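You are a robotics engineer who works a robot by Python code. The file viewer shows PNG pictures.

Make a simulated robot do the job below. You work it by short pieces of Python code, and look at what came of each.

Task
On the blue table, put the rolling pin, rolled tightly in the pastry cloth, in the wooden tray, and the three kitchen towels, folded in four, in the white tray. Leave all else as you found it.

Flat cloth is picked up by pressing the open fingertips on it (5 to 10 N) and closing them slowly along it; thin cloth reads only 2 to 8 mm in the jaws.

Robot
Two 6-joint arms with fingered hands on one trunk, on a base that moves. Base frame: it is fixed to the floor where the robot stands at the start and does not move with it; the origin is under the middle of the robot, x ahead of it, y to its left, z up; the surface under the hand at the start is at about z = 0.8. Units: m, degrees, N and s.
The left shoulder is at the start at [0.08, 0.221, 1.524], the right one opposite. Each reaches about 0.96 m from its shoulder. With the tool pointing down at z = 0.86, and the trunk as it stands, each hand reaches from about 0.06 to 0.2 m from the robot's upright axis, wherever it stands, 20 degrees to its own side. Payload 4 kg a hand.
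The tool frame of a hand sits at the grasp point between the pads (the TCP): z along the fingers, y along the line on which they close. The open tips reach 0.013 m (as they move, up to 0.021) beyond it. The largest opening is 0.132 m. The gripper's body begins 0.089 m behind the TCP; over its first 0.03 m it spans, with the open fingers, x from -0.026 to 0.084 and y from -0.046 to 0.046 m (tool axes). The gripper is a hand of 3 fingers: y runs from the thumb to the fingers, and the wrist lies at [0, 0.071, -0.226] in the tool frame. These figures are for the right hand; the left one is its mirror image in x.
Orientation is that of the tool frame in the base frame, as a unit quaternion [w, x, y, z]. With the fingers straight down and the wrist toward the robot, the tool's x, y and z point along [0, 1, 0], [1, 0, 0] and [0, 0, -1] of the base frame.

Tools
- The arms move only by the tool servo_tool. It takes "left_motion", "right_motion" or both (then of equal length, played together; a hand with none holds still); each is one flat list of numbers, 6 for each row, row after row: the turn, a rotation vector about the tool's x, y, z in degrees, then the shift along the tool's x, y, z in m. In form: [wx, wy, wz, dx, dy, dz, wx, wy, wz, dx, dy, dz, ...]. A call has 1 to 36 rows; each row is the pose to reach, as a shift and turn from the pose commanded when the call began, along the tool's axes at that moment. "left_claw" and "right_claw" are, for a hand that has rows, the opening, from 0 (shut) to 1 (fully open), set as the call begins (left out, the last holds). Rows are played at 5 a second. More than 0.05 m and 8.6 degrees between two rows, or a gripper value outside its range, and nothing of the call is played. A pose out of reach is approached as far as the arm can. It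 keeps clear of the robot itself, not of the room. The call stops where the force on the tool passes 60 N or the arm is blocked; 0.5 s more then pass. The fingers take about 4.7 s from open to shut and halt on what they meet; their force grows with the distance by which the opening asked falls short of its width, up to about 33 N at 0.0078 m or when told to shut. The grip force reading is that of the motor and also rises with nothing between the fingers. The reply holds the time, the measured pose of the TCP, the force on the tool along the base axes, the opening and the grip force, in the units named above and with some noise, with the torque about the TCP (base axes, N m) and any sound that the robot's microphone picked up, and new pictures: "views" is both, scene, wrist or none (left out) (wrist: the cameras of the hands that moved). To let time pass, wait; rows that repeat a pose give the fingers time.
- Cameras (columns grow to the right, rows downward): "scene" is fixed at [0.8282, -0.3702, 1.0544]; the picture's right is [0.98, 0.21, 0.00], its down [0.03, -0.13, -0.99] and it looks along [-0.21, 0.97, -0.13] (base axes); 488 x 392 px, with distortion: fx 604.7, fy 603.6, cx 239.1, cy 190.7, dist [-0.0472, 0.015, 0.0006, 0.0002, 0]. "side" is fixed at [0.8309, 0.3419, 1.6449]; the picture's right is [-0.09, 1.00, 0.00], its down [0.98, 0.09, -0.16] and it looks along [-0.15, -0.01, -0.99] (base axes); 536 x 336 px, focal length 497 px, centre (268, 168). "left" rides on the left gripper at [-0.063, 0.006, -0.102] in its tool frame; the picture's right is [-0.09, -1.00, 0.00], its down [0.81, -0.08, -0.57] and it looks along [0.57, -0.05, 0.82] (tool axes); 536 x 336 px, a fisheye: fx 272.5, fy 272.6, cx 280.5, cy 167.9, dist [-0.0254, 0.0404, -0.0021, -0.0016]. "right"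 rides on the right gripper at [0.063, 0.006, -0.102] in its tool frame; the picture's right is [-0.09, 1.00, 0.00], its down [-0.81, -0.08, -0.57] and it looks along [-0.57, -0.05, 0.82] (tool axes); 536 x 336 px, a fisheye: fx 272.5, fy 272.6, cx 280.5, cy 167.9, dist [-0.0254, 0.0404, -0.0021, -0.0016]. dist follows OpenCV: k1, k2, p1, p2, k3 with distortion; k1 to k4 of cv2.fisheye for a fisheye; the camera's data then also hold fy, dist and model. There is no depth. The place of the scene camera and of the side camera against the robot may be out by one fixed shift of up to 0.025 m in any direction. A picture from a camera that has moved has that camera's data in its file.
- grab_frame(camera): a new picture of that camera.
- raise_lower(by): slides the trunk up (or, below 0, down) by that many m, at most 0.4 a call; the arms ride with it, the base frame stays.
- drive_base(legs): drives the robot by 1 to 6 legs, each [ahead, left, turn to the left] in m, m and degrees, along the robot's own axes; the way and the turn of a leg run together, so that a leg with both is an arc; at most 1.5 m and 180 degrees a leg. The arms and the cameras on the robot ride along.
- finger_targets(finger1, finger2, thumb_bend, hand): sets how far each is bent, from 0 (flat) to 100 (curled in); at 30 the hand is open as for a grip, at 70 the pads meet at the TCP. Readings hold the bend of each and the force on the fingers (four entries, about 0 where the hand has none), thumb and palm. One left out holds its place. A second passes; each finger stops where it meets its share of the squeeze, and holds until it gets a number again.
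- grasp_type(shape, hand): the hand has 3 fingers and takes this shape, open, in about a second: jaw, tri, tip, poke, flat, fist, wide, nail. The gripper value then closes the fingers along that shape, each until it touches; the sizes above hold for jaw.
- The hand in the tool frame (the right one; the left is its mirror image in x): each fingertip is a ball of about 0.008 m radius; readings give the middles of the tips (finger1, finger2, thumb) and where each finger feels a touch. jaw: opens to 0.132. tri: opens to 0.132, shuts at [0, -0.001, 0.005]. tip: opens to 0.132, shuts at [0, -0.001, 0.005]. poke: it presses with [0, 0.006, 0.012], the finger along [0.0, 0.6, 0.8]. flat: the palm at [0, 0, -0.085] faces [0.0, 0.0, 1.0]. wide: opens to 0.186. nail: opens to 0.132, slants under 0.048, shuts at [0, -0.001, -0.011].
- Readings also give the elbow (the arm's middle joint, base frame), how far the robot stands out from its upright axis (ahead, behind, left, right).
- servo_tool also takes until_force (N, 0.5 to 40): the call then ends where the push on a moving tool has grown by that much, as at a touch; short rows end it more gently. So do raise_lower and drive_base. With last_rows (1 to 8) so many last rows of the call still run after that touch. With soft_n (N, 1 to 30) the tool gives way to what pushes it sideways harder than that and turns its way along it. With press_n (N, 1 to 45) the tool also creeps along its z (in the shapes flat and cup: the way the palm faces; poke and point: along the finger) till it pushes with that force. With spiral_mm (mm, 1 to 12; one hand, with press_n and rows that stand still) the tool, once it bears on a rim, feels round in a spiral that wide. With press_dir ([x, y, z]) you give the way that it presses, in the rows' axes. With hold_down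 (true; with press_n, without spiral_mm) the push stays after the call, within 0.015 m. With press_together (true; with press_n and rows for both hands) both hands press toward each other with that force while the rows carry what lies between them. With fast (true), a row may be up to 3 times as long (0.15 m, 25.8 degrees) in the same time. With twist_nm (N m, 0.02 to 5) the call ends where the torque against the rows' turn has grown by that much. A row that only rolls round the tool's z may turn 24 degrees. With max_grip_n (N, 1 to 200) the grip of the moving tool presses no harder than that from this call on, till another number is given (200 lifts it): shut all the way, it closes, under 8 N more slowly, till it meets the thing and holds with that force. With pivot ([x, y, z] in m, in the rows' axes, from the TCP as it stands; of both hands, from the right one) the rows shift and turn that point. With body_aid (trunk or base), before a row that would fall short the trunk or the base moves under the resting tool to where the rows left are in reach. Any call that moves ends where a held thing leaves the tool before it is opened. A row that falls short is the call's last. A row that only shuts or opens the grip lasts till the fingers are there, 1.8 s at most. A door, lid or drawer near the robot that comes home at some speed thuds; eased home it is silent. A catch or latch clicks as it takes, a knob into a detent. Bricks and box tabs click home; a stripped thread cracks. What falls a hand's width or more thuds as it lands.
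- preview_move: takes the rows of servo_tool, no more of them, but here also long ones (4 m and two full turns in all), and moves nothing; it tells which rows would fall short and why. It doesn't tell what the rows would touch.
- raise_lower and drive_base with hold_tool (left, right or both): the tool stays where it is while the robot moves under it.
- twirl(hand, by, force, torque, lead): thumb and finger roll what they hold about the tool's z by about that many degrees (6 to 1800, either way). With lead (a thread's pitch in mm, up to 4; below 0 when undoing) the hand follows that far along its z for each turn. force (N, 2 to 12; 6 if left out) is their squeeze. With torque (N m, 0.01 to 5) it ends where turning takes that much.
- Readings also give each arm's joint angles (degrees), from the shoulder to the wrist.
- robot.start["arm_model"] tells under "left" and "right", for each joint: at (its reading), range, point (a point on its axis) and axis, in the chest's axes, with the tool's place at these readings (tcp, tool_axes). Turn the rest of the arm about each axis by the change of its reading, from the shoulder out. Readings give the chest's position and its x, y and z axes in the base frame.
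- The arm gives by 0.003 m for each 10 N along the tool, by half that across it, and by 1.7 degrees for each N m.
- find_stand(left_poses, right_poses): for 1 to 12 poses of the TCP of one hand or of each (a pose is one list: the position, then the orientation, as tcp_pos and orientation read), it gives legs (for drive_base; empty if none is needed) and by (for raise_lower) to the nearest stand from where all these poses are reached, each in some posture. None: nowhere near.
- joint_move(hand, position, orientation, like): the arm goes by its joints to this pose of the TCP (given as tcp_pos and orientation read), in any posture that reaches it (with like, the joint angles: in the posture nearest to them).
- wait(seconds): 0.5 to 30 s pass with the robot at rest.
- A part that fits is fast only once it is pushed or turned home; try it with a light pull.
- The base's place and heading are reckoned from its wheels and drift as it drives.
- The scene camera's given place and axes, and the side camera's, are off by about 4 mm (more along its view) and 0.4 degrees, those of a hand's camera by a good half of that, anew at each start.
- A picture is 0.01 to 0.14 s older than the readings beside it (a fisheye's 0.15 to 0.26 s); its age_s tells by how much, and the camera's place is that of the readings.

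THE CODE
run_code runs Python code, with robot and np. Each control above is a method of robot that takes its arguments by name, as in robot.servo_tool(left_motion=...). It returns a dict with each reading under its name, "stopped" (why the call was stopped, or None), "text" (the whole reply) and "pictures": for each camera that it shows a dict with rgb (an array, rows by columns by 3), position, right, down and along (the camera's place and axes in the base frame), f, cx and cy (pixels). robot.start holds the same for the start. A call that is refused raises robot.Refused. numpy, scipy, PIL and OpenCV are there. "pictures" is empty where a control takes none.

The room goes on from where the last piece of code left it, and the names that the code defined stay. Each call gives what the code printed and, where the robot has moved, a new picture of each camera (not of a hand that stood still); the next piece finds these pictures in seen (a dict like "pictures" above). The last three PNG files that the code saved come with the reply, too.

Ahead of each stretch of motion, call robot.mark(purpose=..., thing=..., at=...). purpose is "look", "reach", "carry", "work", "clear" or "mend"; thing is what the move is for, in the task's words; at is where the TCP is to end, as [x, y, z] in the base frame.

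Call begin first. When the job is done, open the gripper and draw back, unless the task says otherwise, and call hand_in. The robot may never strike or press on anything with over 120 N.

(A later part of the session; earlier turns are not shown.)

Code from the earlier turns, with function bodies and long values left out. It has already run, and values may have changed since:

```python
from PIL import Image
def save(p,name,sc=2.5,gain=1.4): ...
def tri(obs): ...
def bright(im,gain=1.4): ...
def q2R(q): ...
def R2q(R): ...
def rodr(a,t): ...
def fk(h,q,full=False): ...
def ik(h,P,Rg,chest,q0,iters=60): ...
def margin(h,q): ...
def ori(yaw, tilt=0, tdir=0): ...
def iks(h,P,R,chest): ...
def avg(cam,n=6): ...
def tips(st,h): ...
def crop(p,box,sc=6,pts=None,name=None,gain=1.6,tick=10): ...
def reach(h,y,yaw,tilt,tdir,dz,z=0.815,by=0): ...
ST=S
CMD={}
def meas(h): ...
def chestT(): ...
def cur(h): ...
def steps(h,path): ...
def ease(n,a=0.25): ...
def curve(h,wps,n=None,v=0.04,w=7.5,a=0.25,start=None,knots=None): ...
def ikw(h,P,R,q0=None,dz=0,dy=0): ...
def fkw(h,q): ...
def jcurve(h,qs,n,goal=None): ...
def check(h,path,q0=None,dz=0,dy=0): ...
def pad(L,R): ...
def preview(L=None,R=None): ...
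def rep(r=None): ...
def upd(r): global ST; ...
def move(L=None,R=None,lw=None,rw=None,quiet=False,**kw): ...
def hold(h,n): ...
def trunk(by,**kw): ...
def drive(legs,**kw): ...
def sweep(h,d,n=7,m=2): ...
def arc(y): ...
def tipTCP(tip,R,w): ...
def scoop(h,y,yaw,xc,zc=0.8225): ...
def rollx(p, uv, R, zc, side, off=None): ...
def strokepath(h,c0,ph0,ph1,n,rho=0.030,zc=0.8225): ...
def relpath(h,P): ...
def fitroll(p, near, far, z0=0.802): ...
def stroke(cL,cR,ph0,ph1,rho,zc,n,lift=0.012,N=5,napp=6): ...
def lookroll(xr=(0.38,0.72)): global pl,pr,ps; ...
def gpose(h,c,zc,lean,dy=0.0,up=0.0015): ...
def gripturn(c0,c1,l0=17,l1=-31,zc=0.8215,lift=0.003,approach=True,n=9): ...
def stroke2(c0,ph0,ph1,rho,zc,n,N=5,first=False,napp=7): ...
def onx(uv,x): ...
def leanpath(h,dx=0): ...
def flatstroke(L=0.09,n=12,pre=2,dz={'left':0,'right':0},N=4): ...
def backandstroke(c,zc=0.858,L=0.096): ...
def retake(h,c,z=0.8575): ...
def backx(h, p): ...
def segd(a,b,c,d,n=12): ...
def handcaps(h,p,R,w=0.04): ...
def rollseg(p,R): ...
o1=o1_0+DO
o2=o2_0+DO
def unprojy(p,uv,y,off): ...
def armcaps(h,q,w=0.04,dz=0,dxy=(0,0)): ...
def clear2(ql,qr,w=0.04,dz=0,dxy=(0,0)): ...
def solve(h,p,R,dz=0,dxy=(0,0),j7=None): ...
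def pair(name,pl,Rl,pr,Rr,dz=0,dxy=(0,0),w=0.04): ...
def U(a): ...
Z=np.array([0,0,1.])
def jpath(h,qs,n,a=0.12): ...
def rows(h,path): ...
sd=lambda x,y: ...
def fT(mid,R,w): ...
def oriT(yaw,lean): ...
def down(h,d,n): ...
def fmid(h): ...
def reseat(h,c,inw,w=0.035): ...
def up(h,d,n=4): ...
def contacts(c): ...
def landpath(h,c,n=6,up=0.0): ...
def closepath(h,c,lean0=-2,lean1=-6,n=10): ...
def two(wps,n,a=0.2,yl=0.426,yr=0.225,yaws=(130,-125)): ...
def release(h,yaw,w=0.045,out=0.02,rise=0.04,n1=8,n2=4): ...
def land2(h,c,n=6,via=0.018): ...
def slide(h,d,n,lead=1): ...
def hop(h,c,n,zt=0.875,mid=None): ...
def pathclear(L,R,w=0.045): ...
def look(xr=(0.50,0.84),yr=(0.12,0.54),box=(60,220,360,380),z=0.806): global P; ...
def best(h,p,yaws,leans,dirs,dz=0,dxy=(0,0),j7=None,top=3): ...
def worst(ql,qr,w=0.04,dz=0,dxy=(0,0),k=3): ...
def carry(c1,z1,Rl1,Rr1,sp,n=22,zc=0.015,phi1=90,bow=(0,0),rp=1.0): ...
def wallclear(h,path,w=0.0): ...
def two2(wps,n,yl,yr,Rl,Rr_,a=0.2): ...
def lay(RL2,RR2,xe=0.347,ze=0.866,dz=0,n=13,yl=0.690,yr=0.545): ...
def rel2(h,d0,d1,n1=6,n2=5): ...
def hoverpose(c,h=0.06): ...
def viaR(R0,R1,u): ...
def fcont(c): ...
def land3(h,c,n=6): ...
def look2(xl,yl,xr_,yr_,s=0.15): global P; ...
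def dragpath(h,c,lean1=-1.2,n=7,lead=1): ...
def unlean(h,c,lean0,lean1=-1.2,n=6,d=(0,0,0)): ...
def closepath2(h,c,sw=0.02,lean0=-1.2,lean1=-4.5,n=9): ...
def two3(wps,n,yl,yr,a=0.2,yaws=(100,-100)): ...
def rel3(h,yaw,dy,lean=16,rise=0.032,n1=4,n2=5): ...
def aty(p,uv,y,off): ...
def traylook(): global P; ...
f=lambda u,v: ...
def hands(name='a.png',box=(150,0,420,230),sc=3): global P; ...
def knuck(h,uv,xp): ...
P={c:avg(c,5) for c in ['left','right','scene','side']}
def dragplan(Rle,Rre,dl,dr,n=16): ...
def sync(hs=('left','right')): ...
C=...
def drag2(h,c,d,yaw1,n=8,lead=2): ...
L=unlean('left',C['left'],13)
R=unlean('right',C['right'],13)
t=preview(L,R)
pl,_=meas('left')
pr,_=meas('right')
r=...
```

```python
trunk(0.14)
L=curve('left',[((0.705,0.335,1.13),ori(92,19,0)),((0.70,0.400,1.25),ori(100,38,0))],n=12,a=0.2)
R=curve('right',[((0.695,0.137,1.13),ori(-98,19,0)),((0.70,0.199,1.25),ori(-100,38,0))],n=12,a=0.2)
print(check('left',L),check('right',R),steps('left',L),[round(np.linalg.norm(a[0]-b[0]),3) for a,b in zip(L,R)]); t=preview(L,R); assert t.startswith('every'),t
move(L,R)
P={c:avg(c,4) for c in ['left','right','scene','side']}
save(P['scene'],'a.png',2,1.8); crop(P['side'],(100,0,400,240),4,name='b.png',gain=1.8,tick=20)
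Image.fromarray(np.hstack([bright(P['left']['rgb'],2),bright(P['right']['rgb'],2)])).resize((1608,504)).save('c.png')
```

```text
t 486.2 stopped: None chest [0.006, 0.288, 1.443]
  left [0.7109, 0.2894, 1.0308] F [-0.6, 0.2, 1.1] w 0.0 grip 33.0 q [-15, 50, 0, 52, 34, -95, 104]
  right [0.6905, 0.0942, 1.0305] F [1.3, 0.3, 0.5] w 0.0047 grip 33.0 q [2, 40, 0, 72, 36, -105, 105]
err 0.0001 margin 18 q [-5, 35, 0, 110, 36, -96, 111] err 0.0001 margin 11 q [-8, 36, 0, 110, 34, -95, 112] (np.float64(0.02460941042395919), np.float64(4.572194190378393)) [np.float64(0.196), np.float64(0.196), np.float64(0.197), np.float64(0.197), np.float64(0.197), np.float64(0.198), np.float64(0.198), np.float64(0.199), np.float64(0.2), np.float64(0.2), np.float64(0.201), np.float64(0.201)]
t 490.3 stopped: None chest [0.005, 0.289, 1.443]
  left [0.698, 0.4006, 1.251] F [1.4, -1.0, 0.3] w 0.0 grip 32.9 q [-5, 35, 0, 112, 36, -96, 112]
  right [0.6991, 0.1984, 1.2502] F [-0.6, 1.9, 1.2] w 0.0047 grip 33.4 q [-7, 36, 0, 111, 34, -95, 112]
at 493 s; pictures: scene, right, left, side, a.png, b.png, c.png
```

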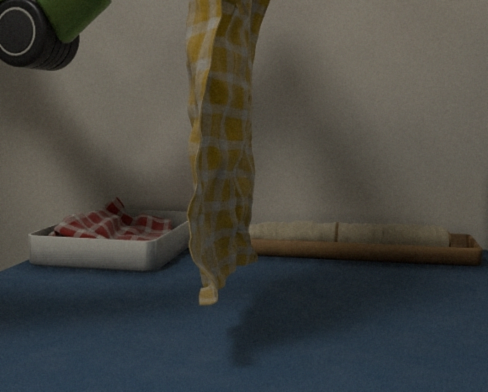

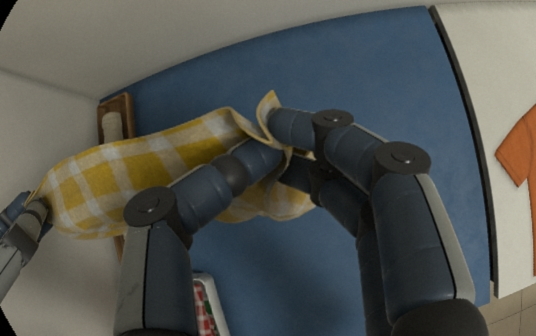

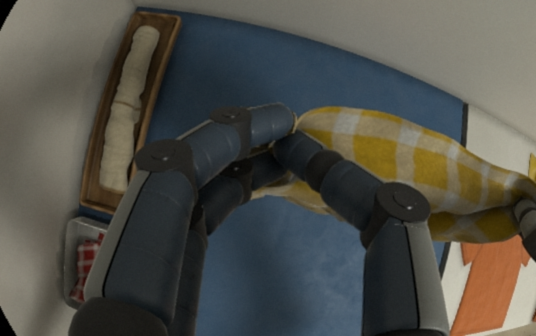

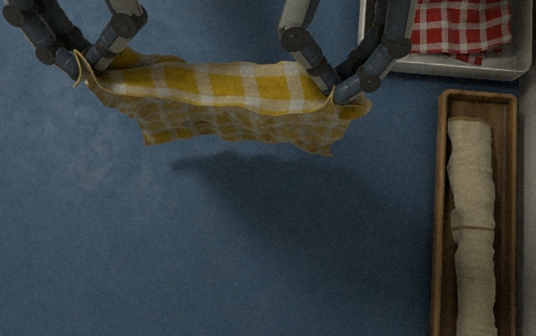

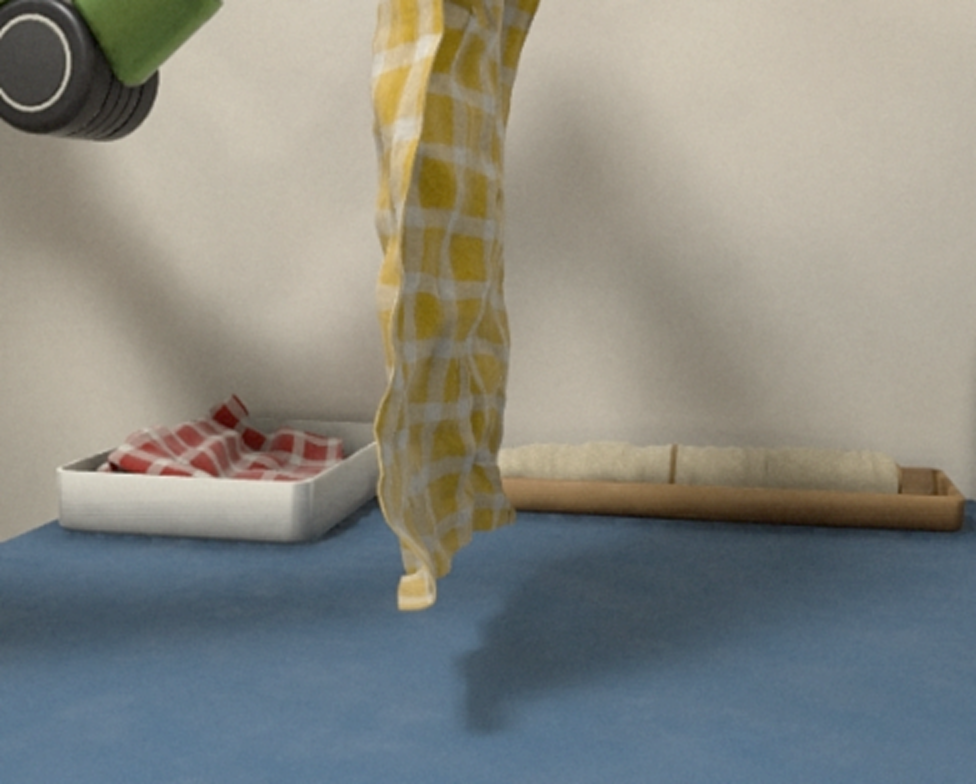

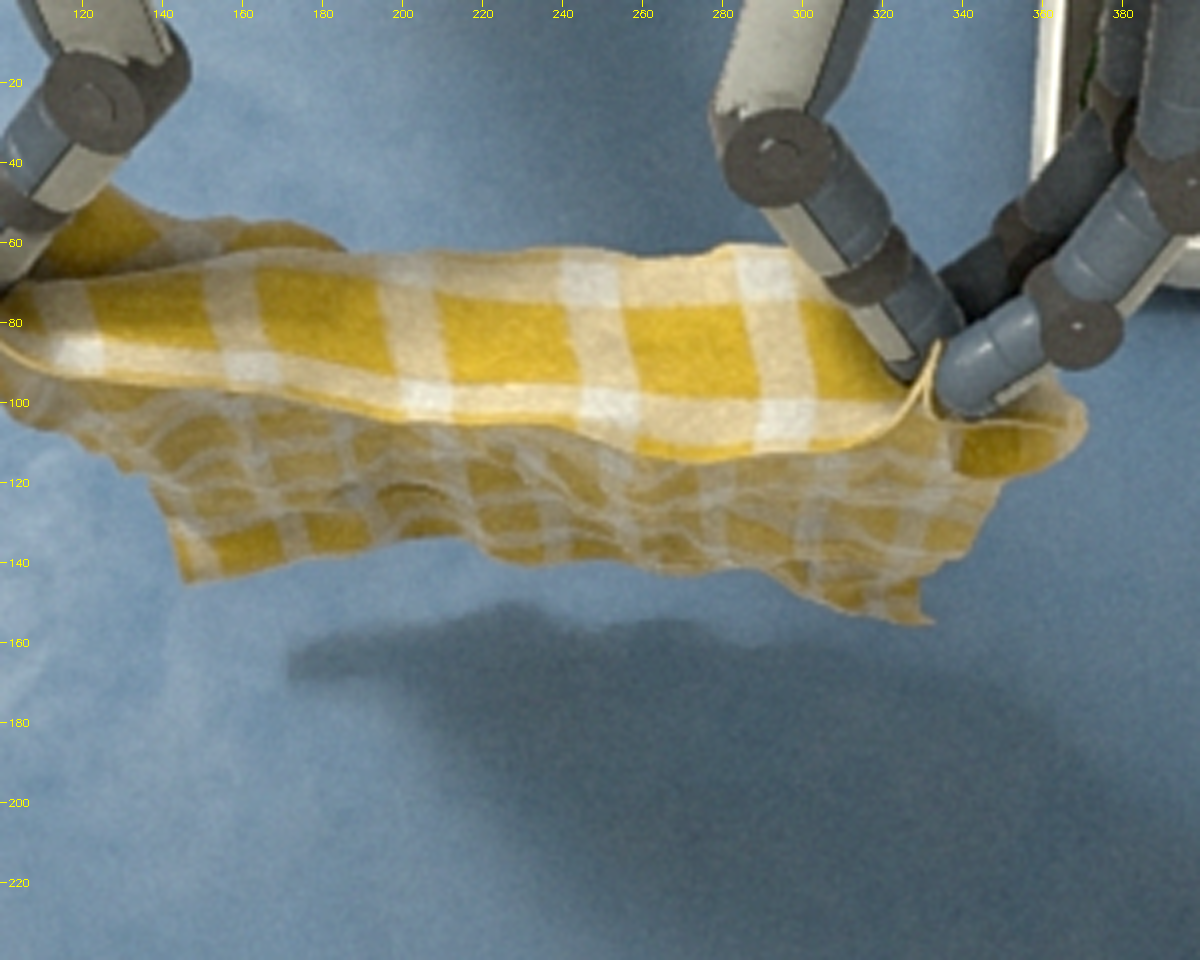

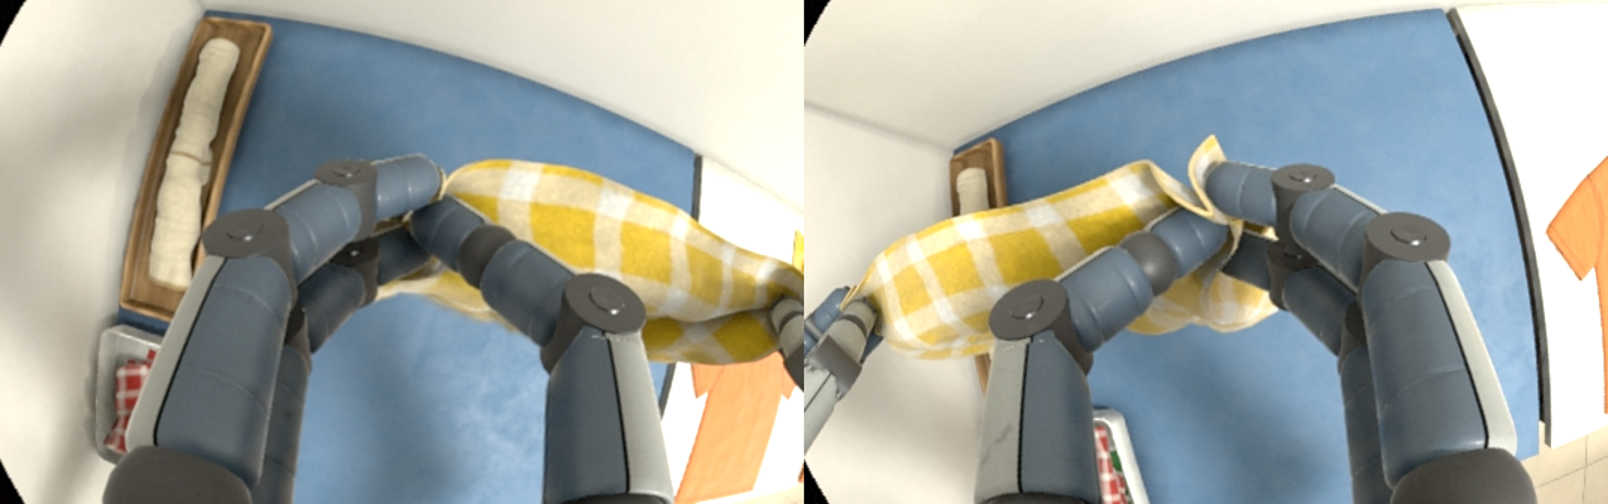

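```python
Sc=avg('scene',10); S=avg('side',10)
crop(Sc,(170,200,280,320),9,name='a.png',gain=2.2,tick=10); crop(S,(120,90,350,170),6,name='b.png',gain=2.4,tick=10)
print('BR',tri([(Sc,(216,300),o2),(S,(145,144),o1)]))
print('BL',tri([(Sc,(257,260),o2),(S,(332,155),o1)]))
```

```text
BR (array([0.69540074, 0.15271619, 0.87363231]), [np.float64(0.0008339420148222132), np.float64(0.000833942014822048)])
BL (array([0.67897401, 0.44832539, 0.83640566]), [np.float64(0.0005945430801685676), np.float64(0.0005945430801684163)])
at 493 s; pictures: a.png, b.png
```

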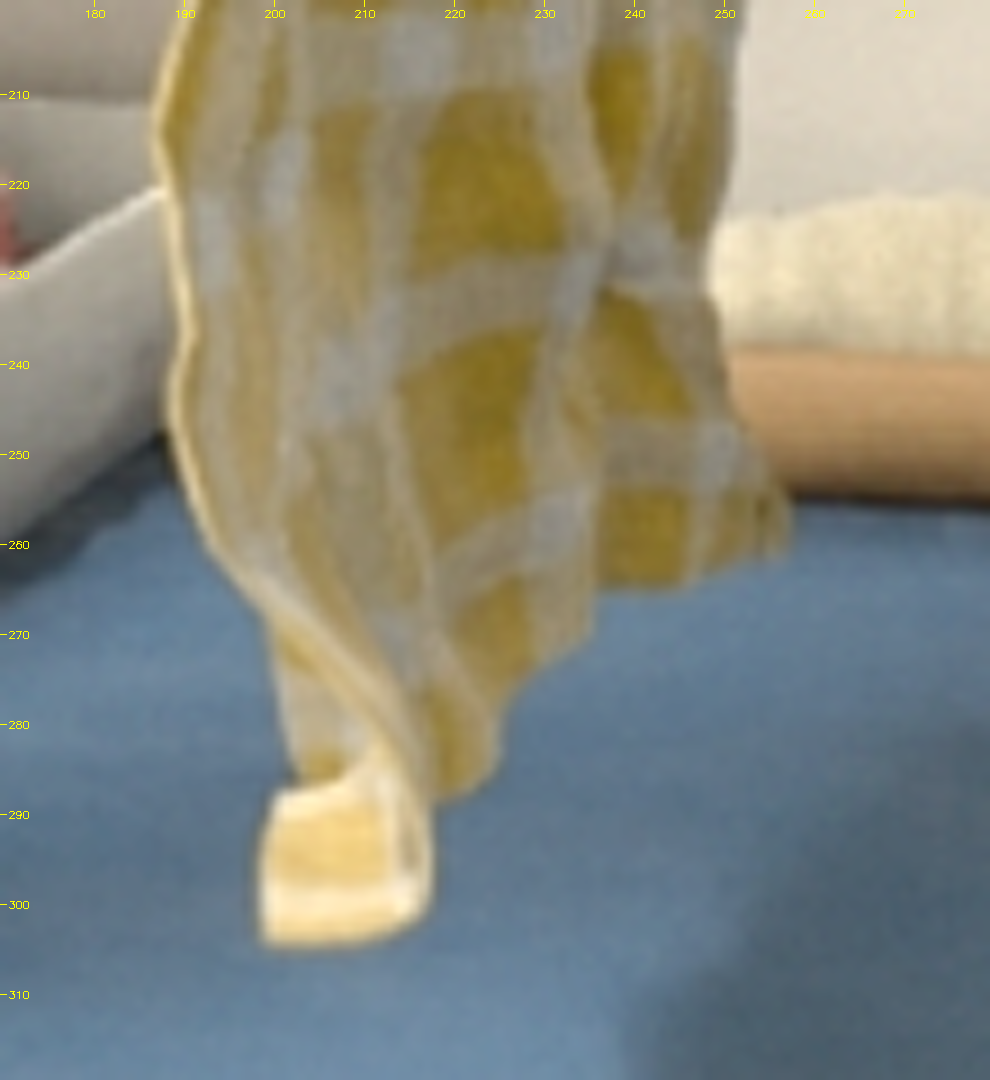

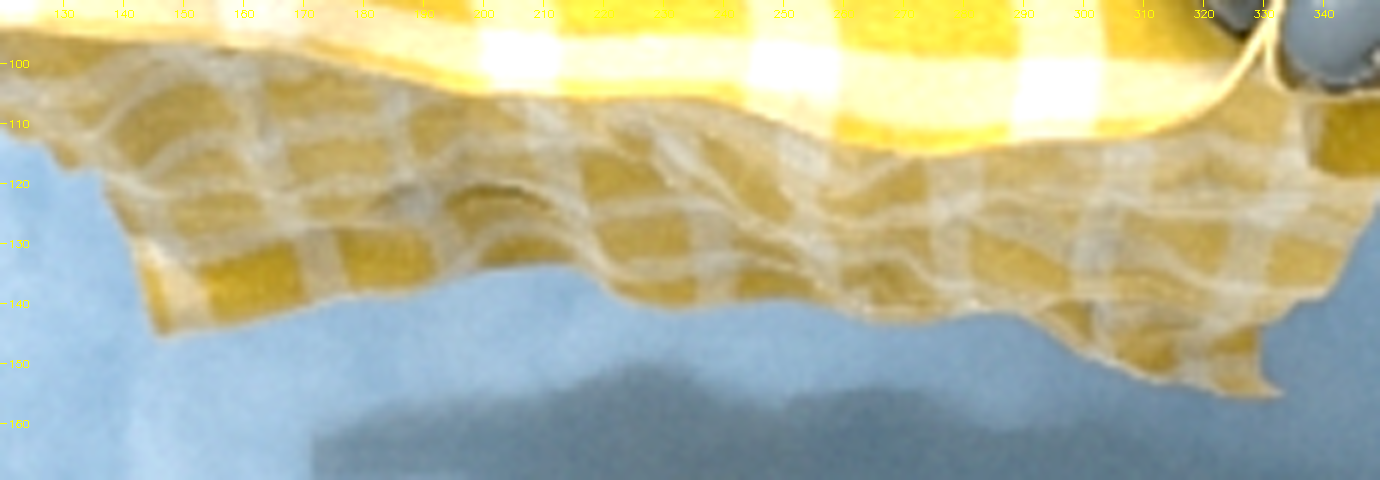

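```python
W=[(0.722,1.222,38),(0.714,1.200,38),(0.675,1.172,37),(0.61,1.108,33),(0.55,1.04,26)]
dl=[0.010,0.014,0.014,0.012,0.008]; dr=[-0.006,-0.010,-0.012,-0.010,-0.006]
L=curve('left',[((x,0.3985,z+d),ori(100,t,0)) for (x,z,t),d in zip(W,dl)],n=17,a=0.15)
R=curve('right',[((x,0.1995,z+d),ori(-100,t,0)) for (x,z,t),d in zip(W,dr)],n=17,a=0.15)
print(check('left',L),check('right',R),steps('left',L),max(np.linalg.norm(a[0]-b[0]) for a,b in zip(L,R))); t=preview(L,R); assert t.startswith('every'),t
robot.mark(purpose='work',thing='yellow kitchen towel, lay its lower half on the table',at=L[-1][0].round(3).tolist())
move(L,R)
look(xr=(0.40,0.78),yr=(0.08,0.52),box=(0,60,360,392),z=0.804)
```

```text
err 0.0000 margin 21 q [-6, 4, 0, 122, 36, -89, 109] err 0.0000 margin 22 q [-10, 4, 0, 121, 33, -85, 109] (np.float64(0.019330320797764006), np.float64(1.3921461612574877)) 0.20037127450734712
t 496.8 stopped: None chest [0.004, 0.289, 1.443]
  left [0.5489, 0.3984, 1.0486] F [1.3, 0.1, 1.2] w 0.0 grip 32.7 q [-7, 4, 0, 123, 35, -89, 109]
  right [0.5486, 0.1986, 1.0347] F [0.7, 0.8, 1.2] w 0.0047 grip 32.6 q [-10, 3, 0, 122, 34, -85, 109]
at 497 s; pictures: scene, right, left, side, a.png, b.png, c.png
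```

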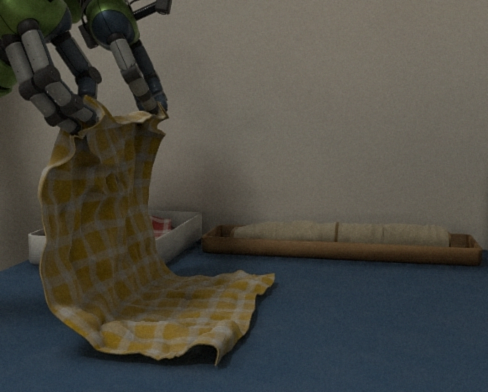

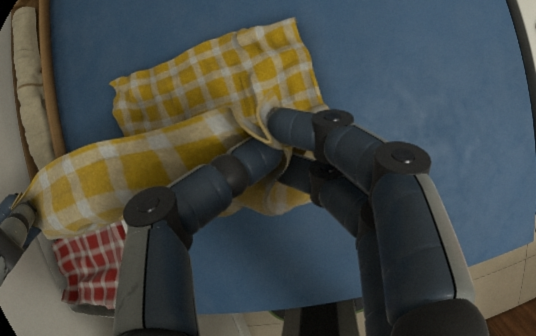

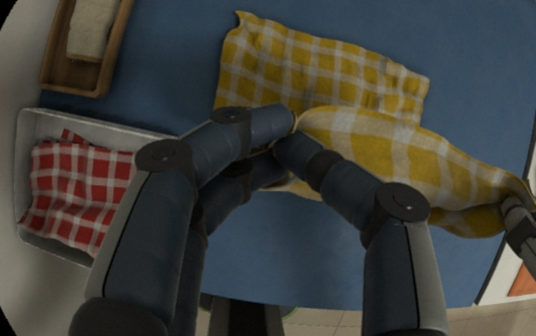

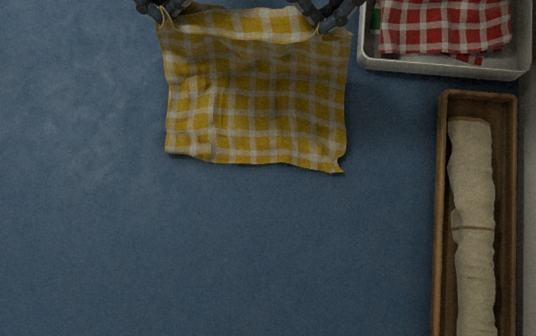

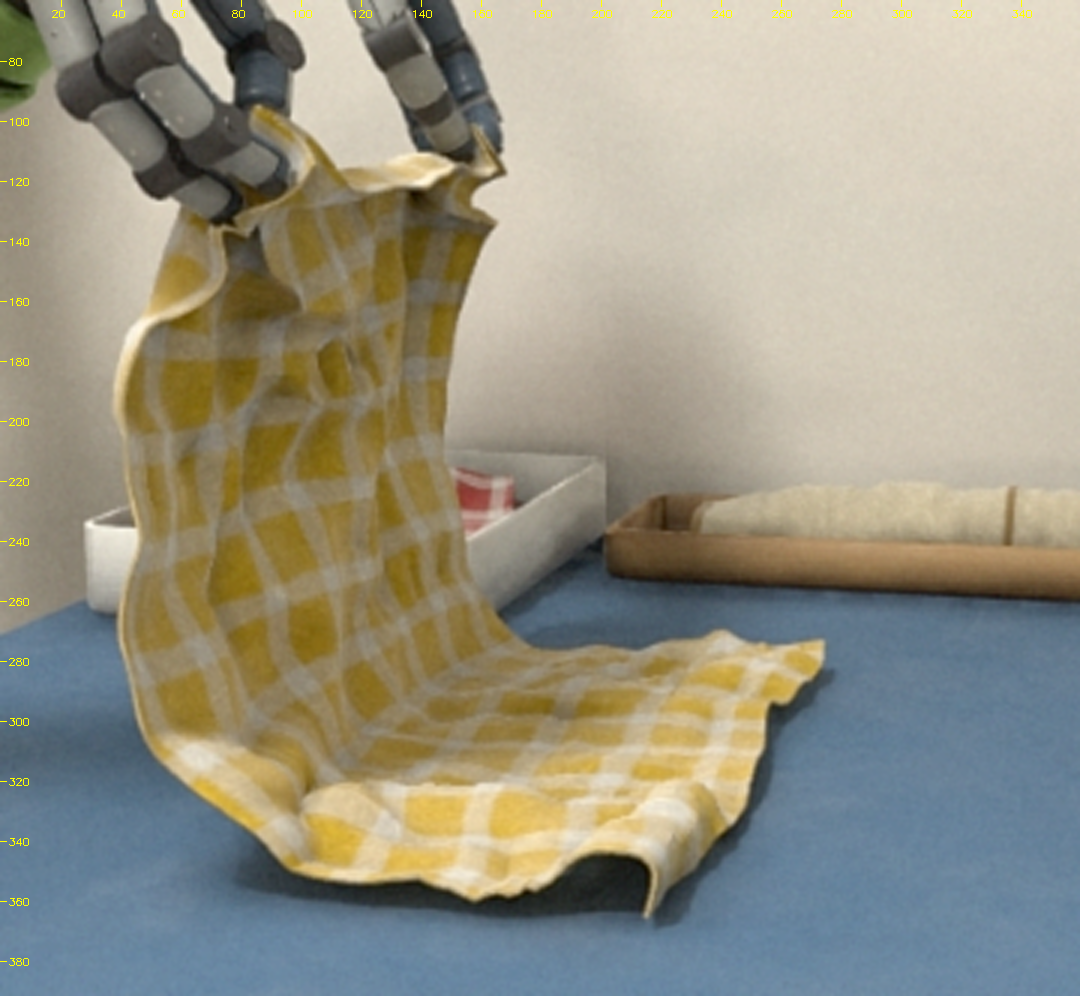

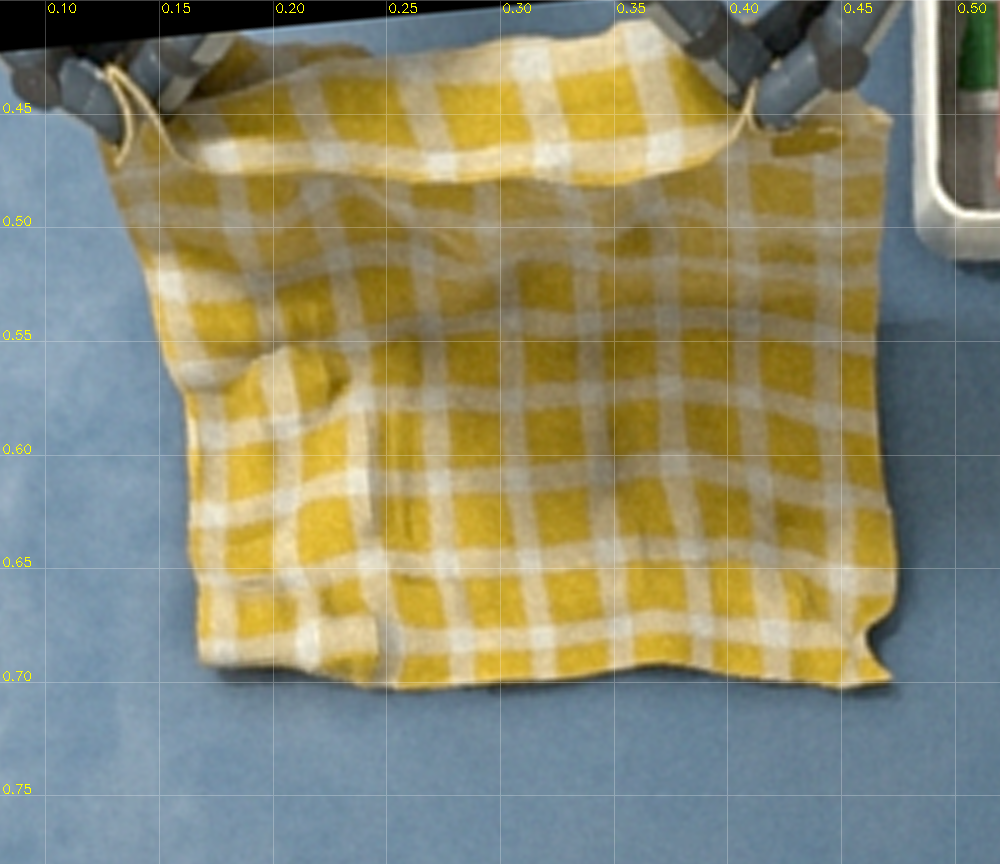

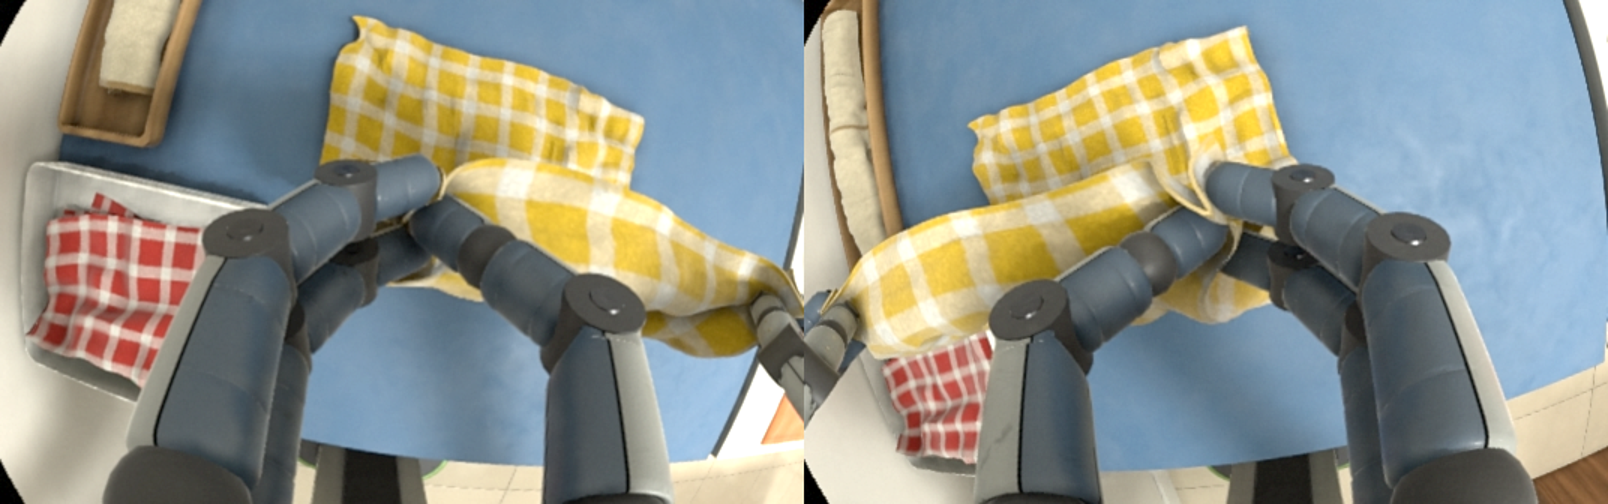

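```python
W=[(0.522,1.003,26,0.0),(0.557,0.982,26,0.3),(0.614,0.942,22,0.6),(0.655,0.887,12,0.9),(0.674,0.842,3,1.0)]
dl=[0.006,0.005,0.004,0.002,0]; dr=[-0.005,-0.004,-0.003,-0.001,0]
L=curve('left',[((x+0.003*u,0.3985+0.017*u,z+d),ori(100-7*u,t,0)) for (x,z,t,u),d in zip(W,dl)],n=16,a=0.15)
R=curve('right',[((x-0.003*u,0.2005+0.020*u,z+d),ori(-100+8*u,t,0)) for (x,z,t,u),d in zip(W,dr)],n=16,a=0.15)
print(check('left',L),check('right',R),steps('left',L),pathclear(L,R,0).min()); t=preview(L,R); assert t.startswith('every'),t
robot.mark(purpose='work',thing='yellow kitchen towel, first fold',at=L[-1][0].round(3).tolist())
move(L,R)
look(xr=(0.42,0.78),yr=(0.08,0.52),box=(0,200,320,392),z=0.808)
```

```text
err 0.0001 margin 23 q [-2, 37, 0, 43, 41, -77, 85] err 0.0001 margin 25 q [-8, 37, 0, 43, 41, -73, 89] (np.float64(0.0233703446998036), np.float64(3.5252964911614444)) 0.097
t 500.8 stopped: None chest [0.006, 0.289, 1.443]
  left [0.6762, 0.416, 0.8433] F [-0.3, 0.8, 1.5] w 0.0 grip 32.8 q [-2, 34, 0, 48, 41, -78, 87]
  right [0.6693, 0.2202, 0.8423] F [0.7, -0.9, 0.6] w 0.0046 grip 33.1 q [-8, 34, 0, 48, 41, -75, 91]
at 501 s; pictures: scene, right, left, side, a.png, b.png, c.png
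```

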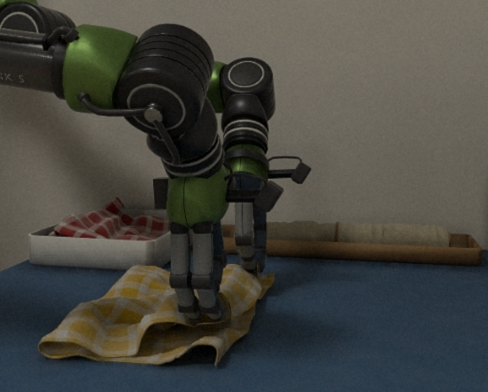

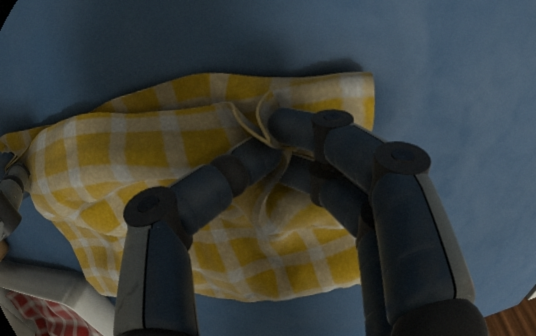

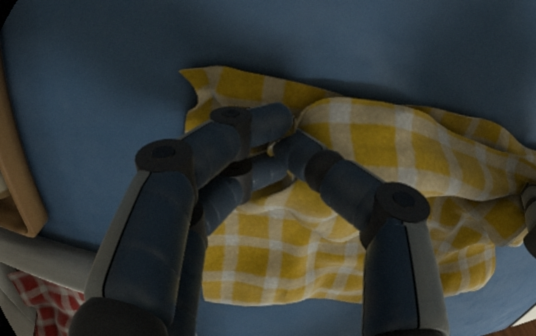

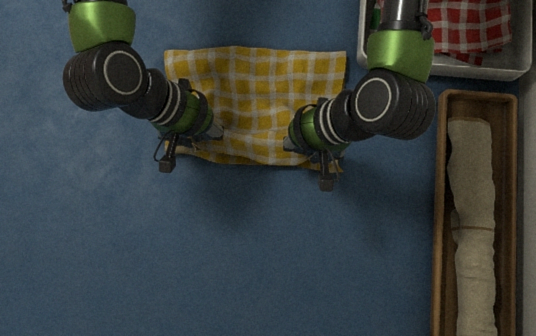

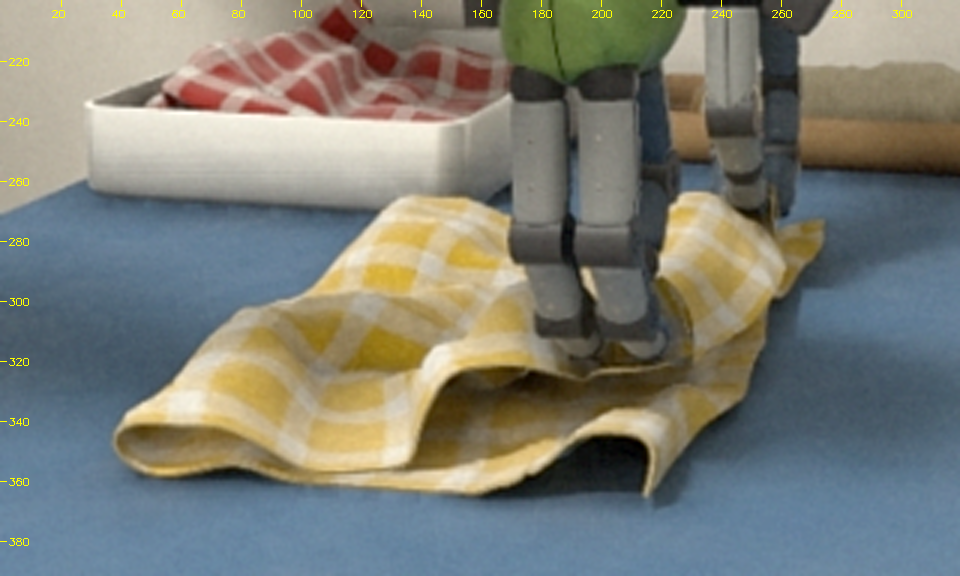

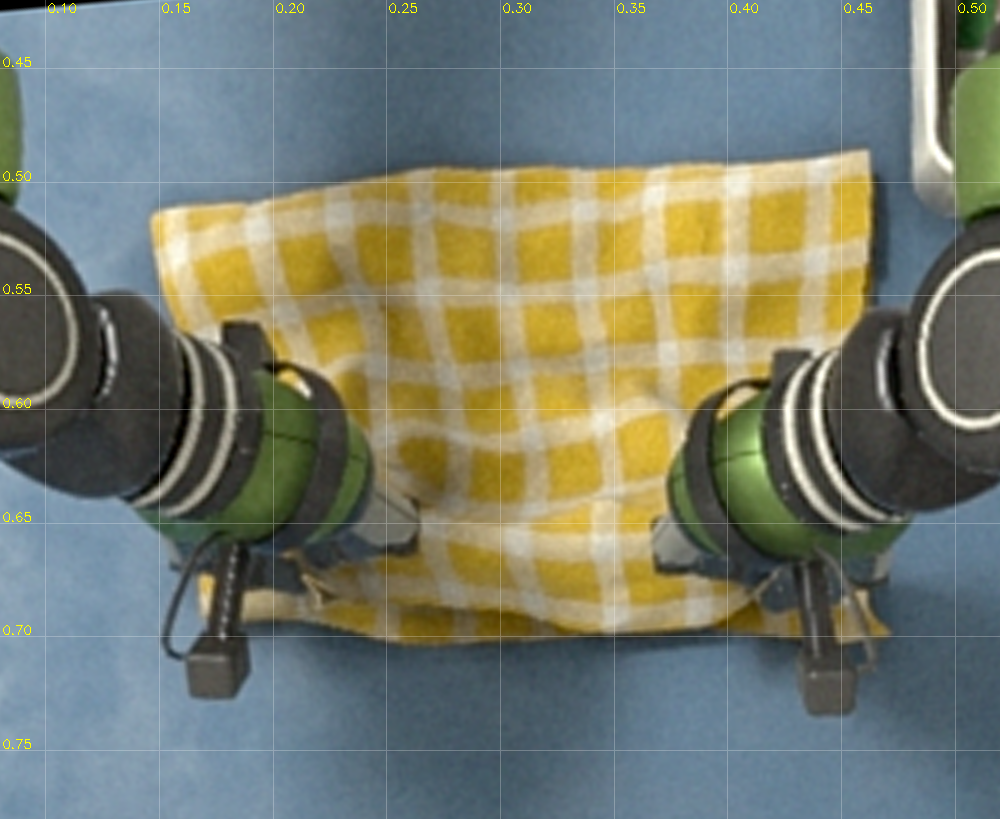

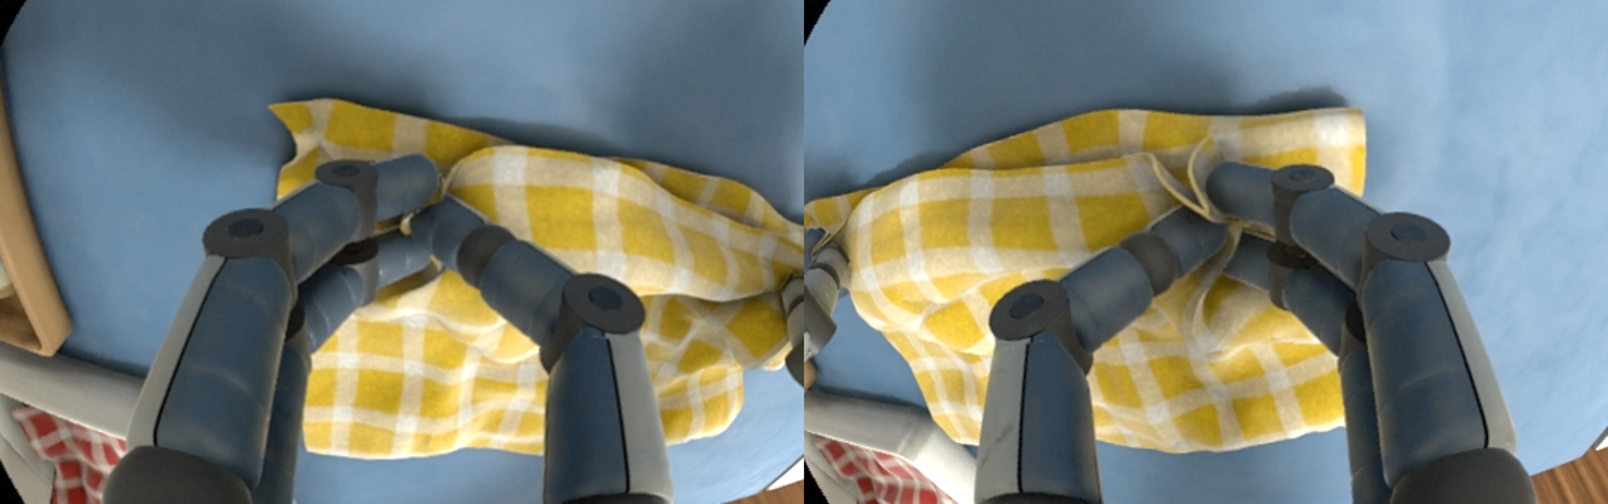

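```python
pl=np.array([0.681,0.4165,0.8215]); pr=np.array([0.678,0.231,0.8225])
L=curve('left',[(pl,ori(93))],n=4); R=curve('right',[(pr,ori(-91))],n=4)
t=preview(L,R); assert t.startswith('every'),t
move(L,R)
robot.mark(purpose='clear',thing='yellow kitchen towel, folded in half',at=[0.681,0.42,0.854])
L=rel3('left',93,0.004); R=rel3('right',-91,0.006)
t=preview(L,R); assert t.startswith('every'),t
move(L,R,lw=0.04,rw=0.04)
C={'left':dict(mid=np.array([0.68,0.44,0.812]),yaw=93,w=0.04,lean=16),'right':dict(mid=np.array([0.68,0.205,0.812]),yaw=-91,w=0.04,lean=16)}
look2(0.58,0.34,0.58,0.13)
crop(P['scene'],(20,240,300,380),4,name='c.png',gain=2,tick=20)
```

```text
t 503.0 stopped: None chest [0.006, 0.289, 1.443]
  left [0.6806, 0.4166, 0.8224] F [-0.2, 1.0, 1.2] w 0.0 grip 33.5 q [-2, 41, 0, 32, 42, -73, 83]
  right [0.6768, 0.2304, 0.8241] F [0.7, 0.1, 0.9] w 0.0046 grip 32.8 q [-9, 43, 0, 28, 43, -70, 85]
t 505.3 stopped: None chest [0.006, 0.289, 1.443]
  left [0.6803, 0.4212, 0.8543] F [-0.1, 1.9, 1.5] w 0.0397 grip 0.1 q [4, 40, 0, 35, 57, -82, 77]
  right [0.6767, 0.2245, 0.8562] F [0.1, 0.2, -0.1] w 0.0414 grip 0.1 q [-2, 40, 0, 36, 57, -79, 80]
at 505 s; pictures: scene, right, left, side, a.png, b.png, c.png
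```

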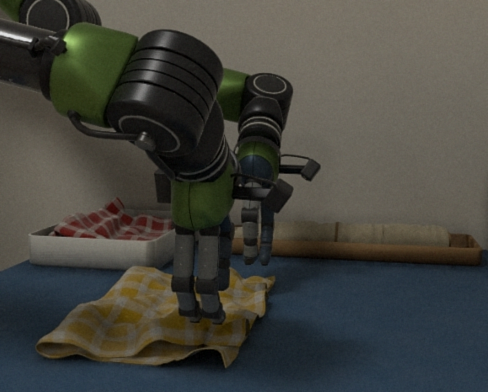

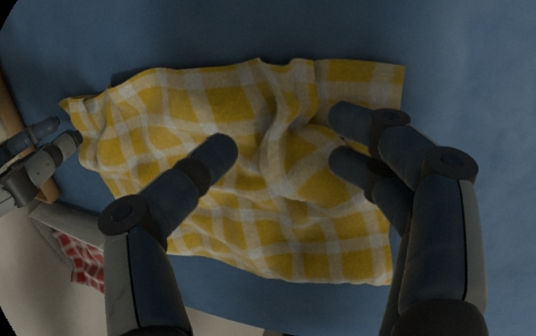

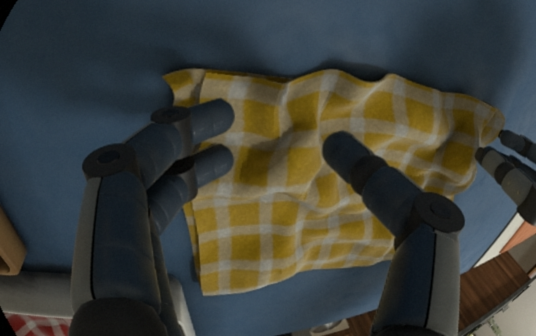

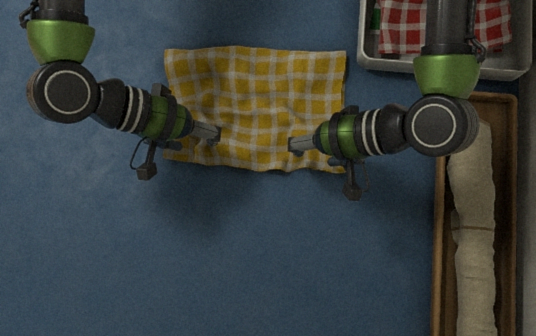

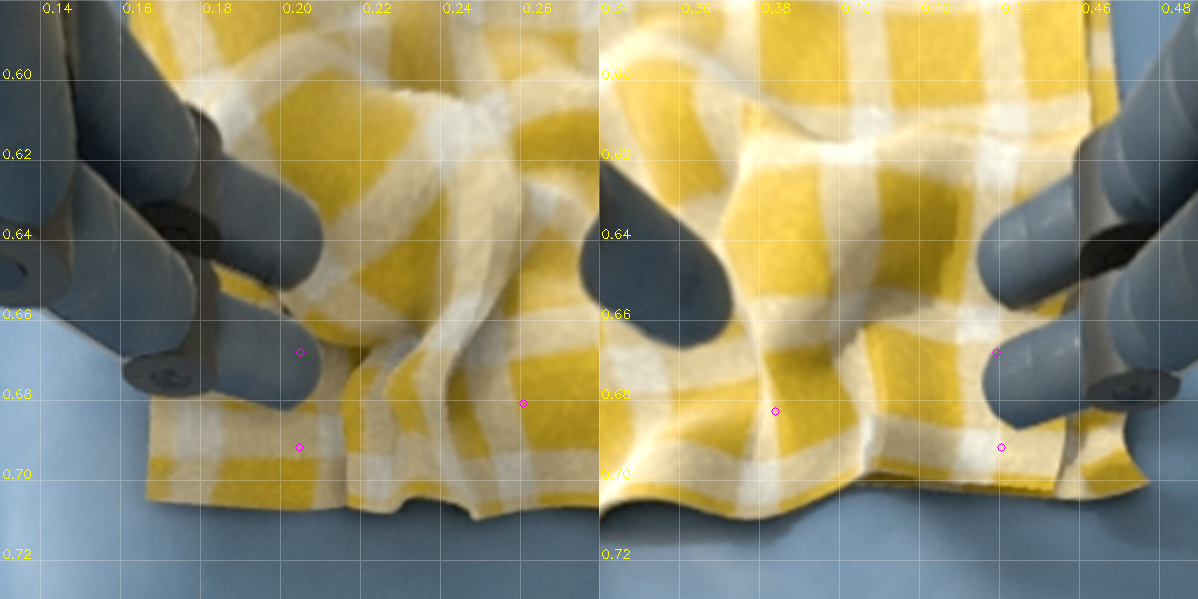

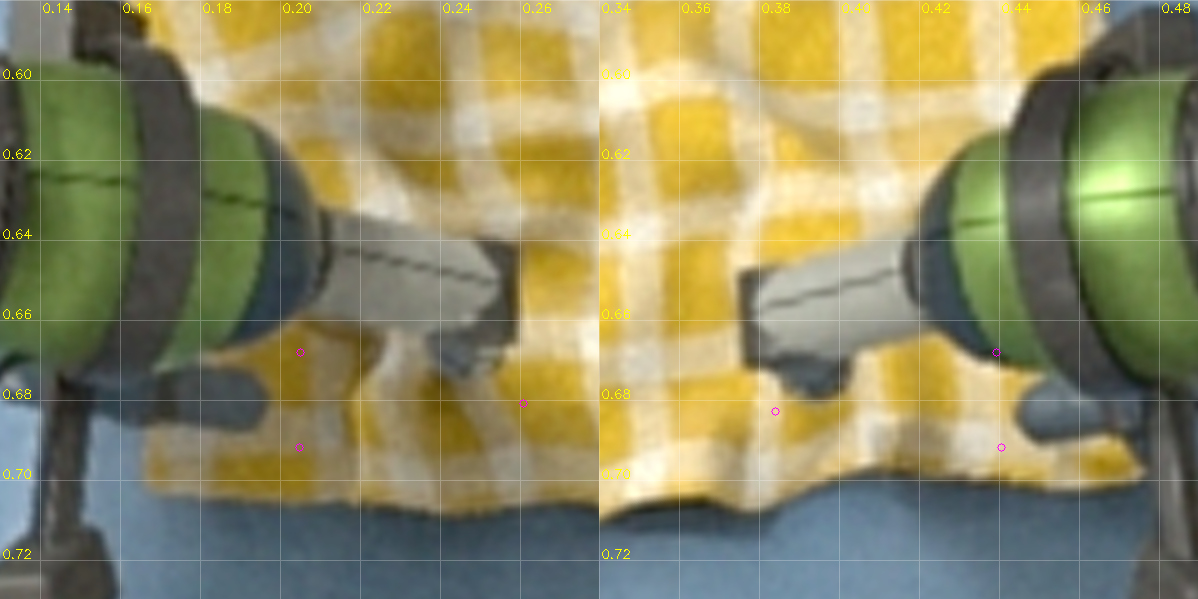

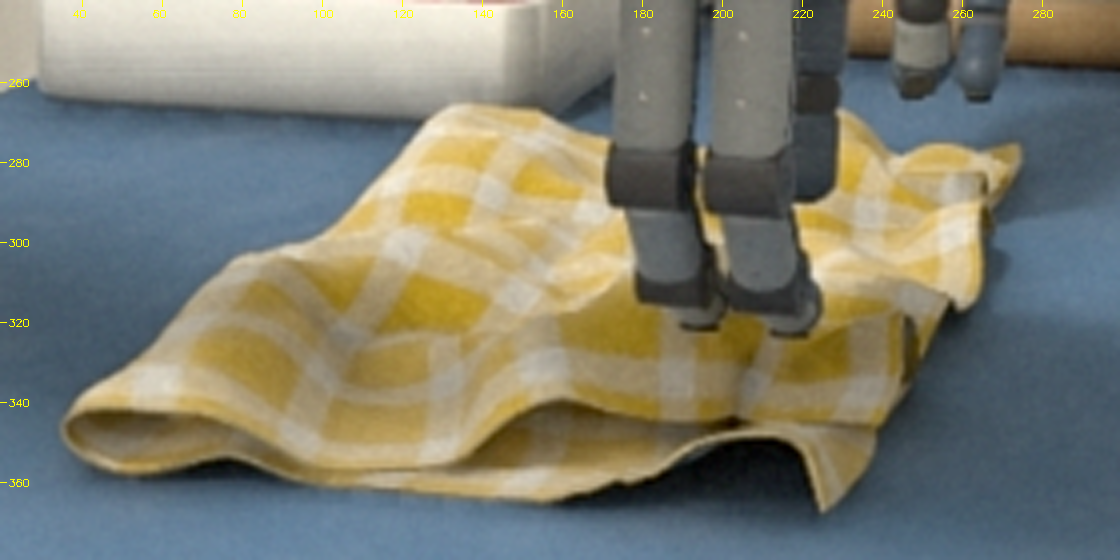

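```python
C={'left':dict(mid=np.array([0.680,0.442,0.8125]),yaw=95,w=0.04,lean=18),'right':dict(mid=np.array([0.684,0.2245,0.8125]),yaw=-93,w=0.04,lean=18)}
L=land2('left',C['left'],5,0.014)
Rr=oriT(-93,18); p=fT(C['right']['mid'],Rr,0.04); R=curve('right',[(p+0.017*Z+[0,-0.003,0],Rr),(p,Rr)],n=5)
print(check('left',L),check('right',R)); t=preview(L,R); print(t[:200])
```

```text
err 0.0071 margin 1 q [4, 53, 0, 3, 63, -72, 61] err 0.0140 margin 13 q [-4, 42, 0, 26, 61, -72, 75]
left hand would fall short: row 5 (row 5: the arm is stretched; short by 0.005 m and 0.0 degrees; the last pose is in reach with the trunk moved by -0.15 m; with body_aid the robot looks for a place f
at 505 s; pictures: scene, side
```

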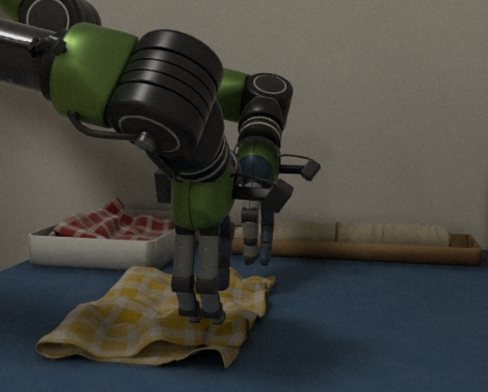

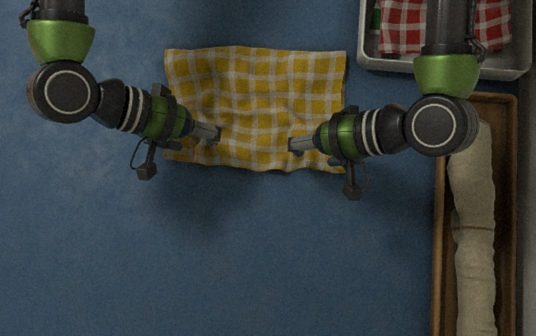

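```python
C={'left':dict(mid=np.array([0.679,0.4415,0.8130]),yaw=107,w=0.04,lean=18),'right':dict(mid=np.array([0.682,0.2245,0.8130]),yaw=-107,w=0.04,lean=18)}
L=land2('left',C['left'],6,0.014)
Rr=oriT(-107,18); p=fT(C['right']['mid'],Rr,0.04); R=curve('right',[(p+0.022*Z+[0,-0.002,0],Rr),(p,Rr)],n=6)
print(check('left',L),check('right',R)); t=preview(L,R); print(t[:200]); assert t.startswith('every')
robot.mark(purpose='work',thing='yellow kitchen towel, stroke the top corners onto the lower ones',at=[0.69,0.435,0.824])
move(L,R)
hands(box=(140,20,420,260))
```

```text
err 0.0000 margin 30 q [4, 37, 0, 34, 62, -69, 80] err 0.0001 margin 29 q [-5, 38, 0, 32, 64, -61, 83]
every row is in reach
left fingertips at the last pose, as now bent (base frame): [[0.69, 0.445, 0.814], [0.667, 0.438, 0.814], [0.695, 0.39, 0.832]]
right fingertips at the last pose, as now bent (ba
t 507.8 stopped: None chest [0.006, 0.289, 1.443]
  left [0.6862, 0.4177, 0.8277] F [0.9, 1.6, 1.6] w 0.0397 grip 0.0 q [4, 35, 0, 38, 61, -70, 82]
  right [0.688, 0.2479, 0.8273] F [-0.2, 0.3, 1.1] w 0.0414 grip 0.0 q [-5, 36, 0, 36, 63, -62, 86]
at 508 s; pictures: scene, right, left, side, a.png
```

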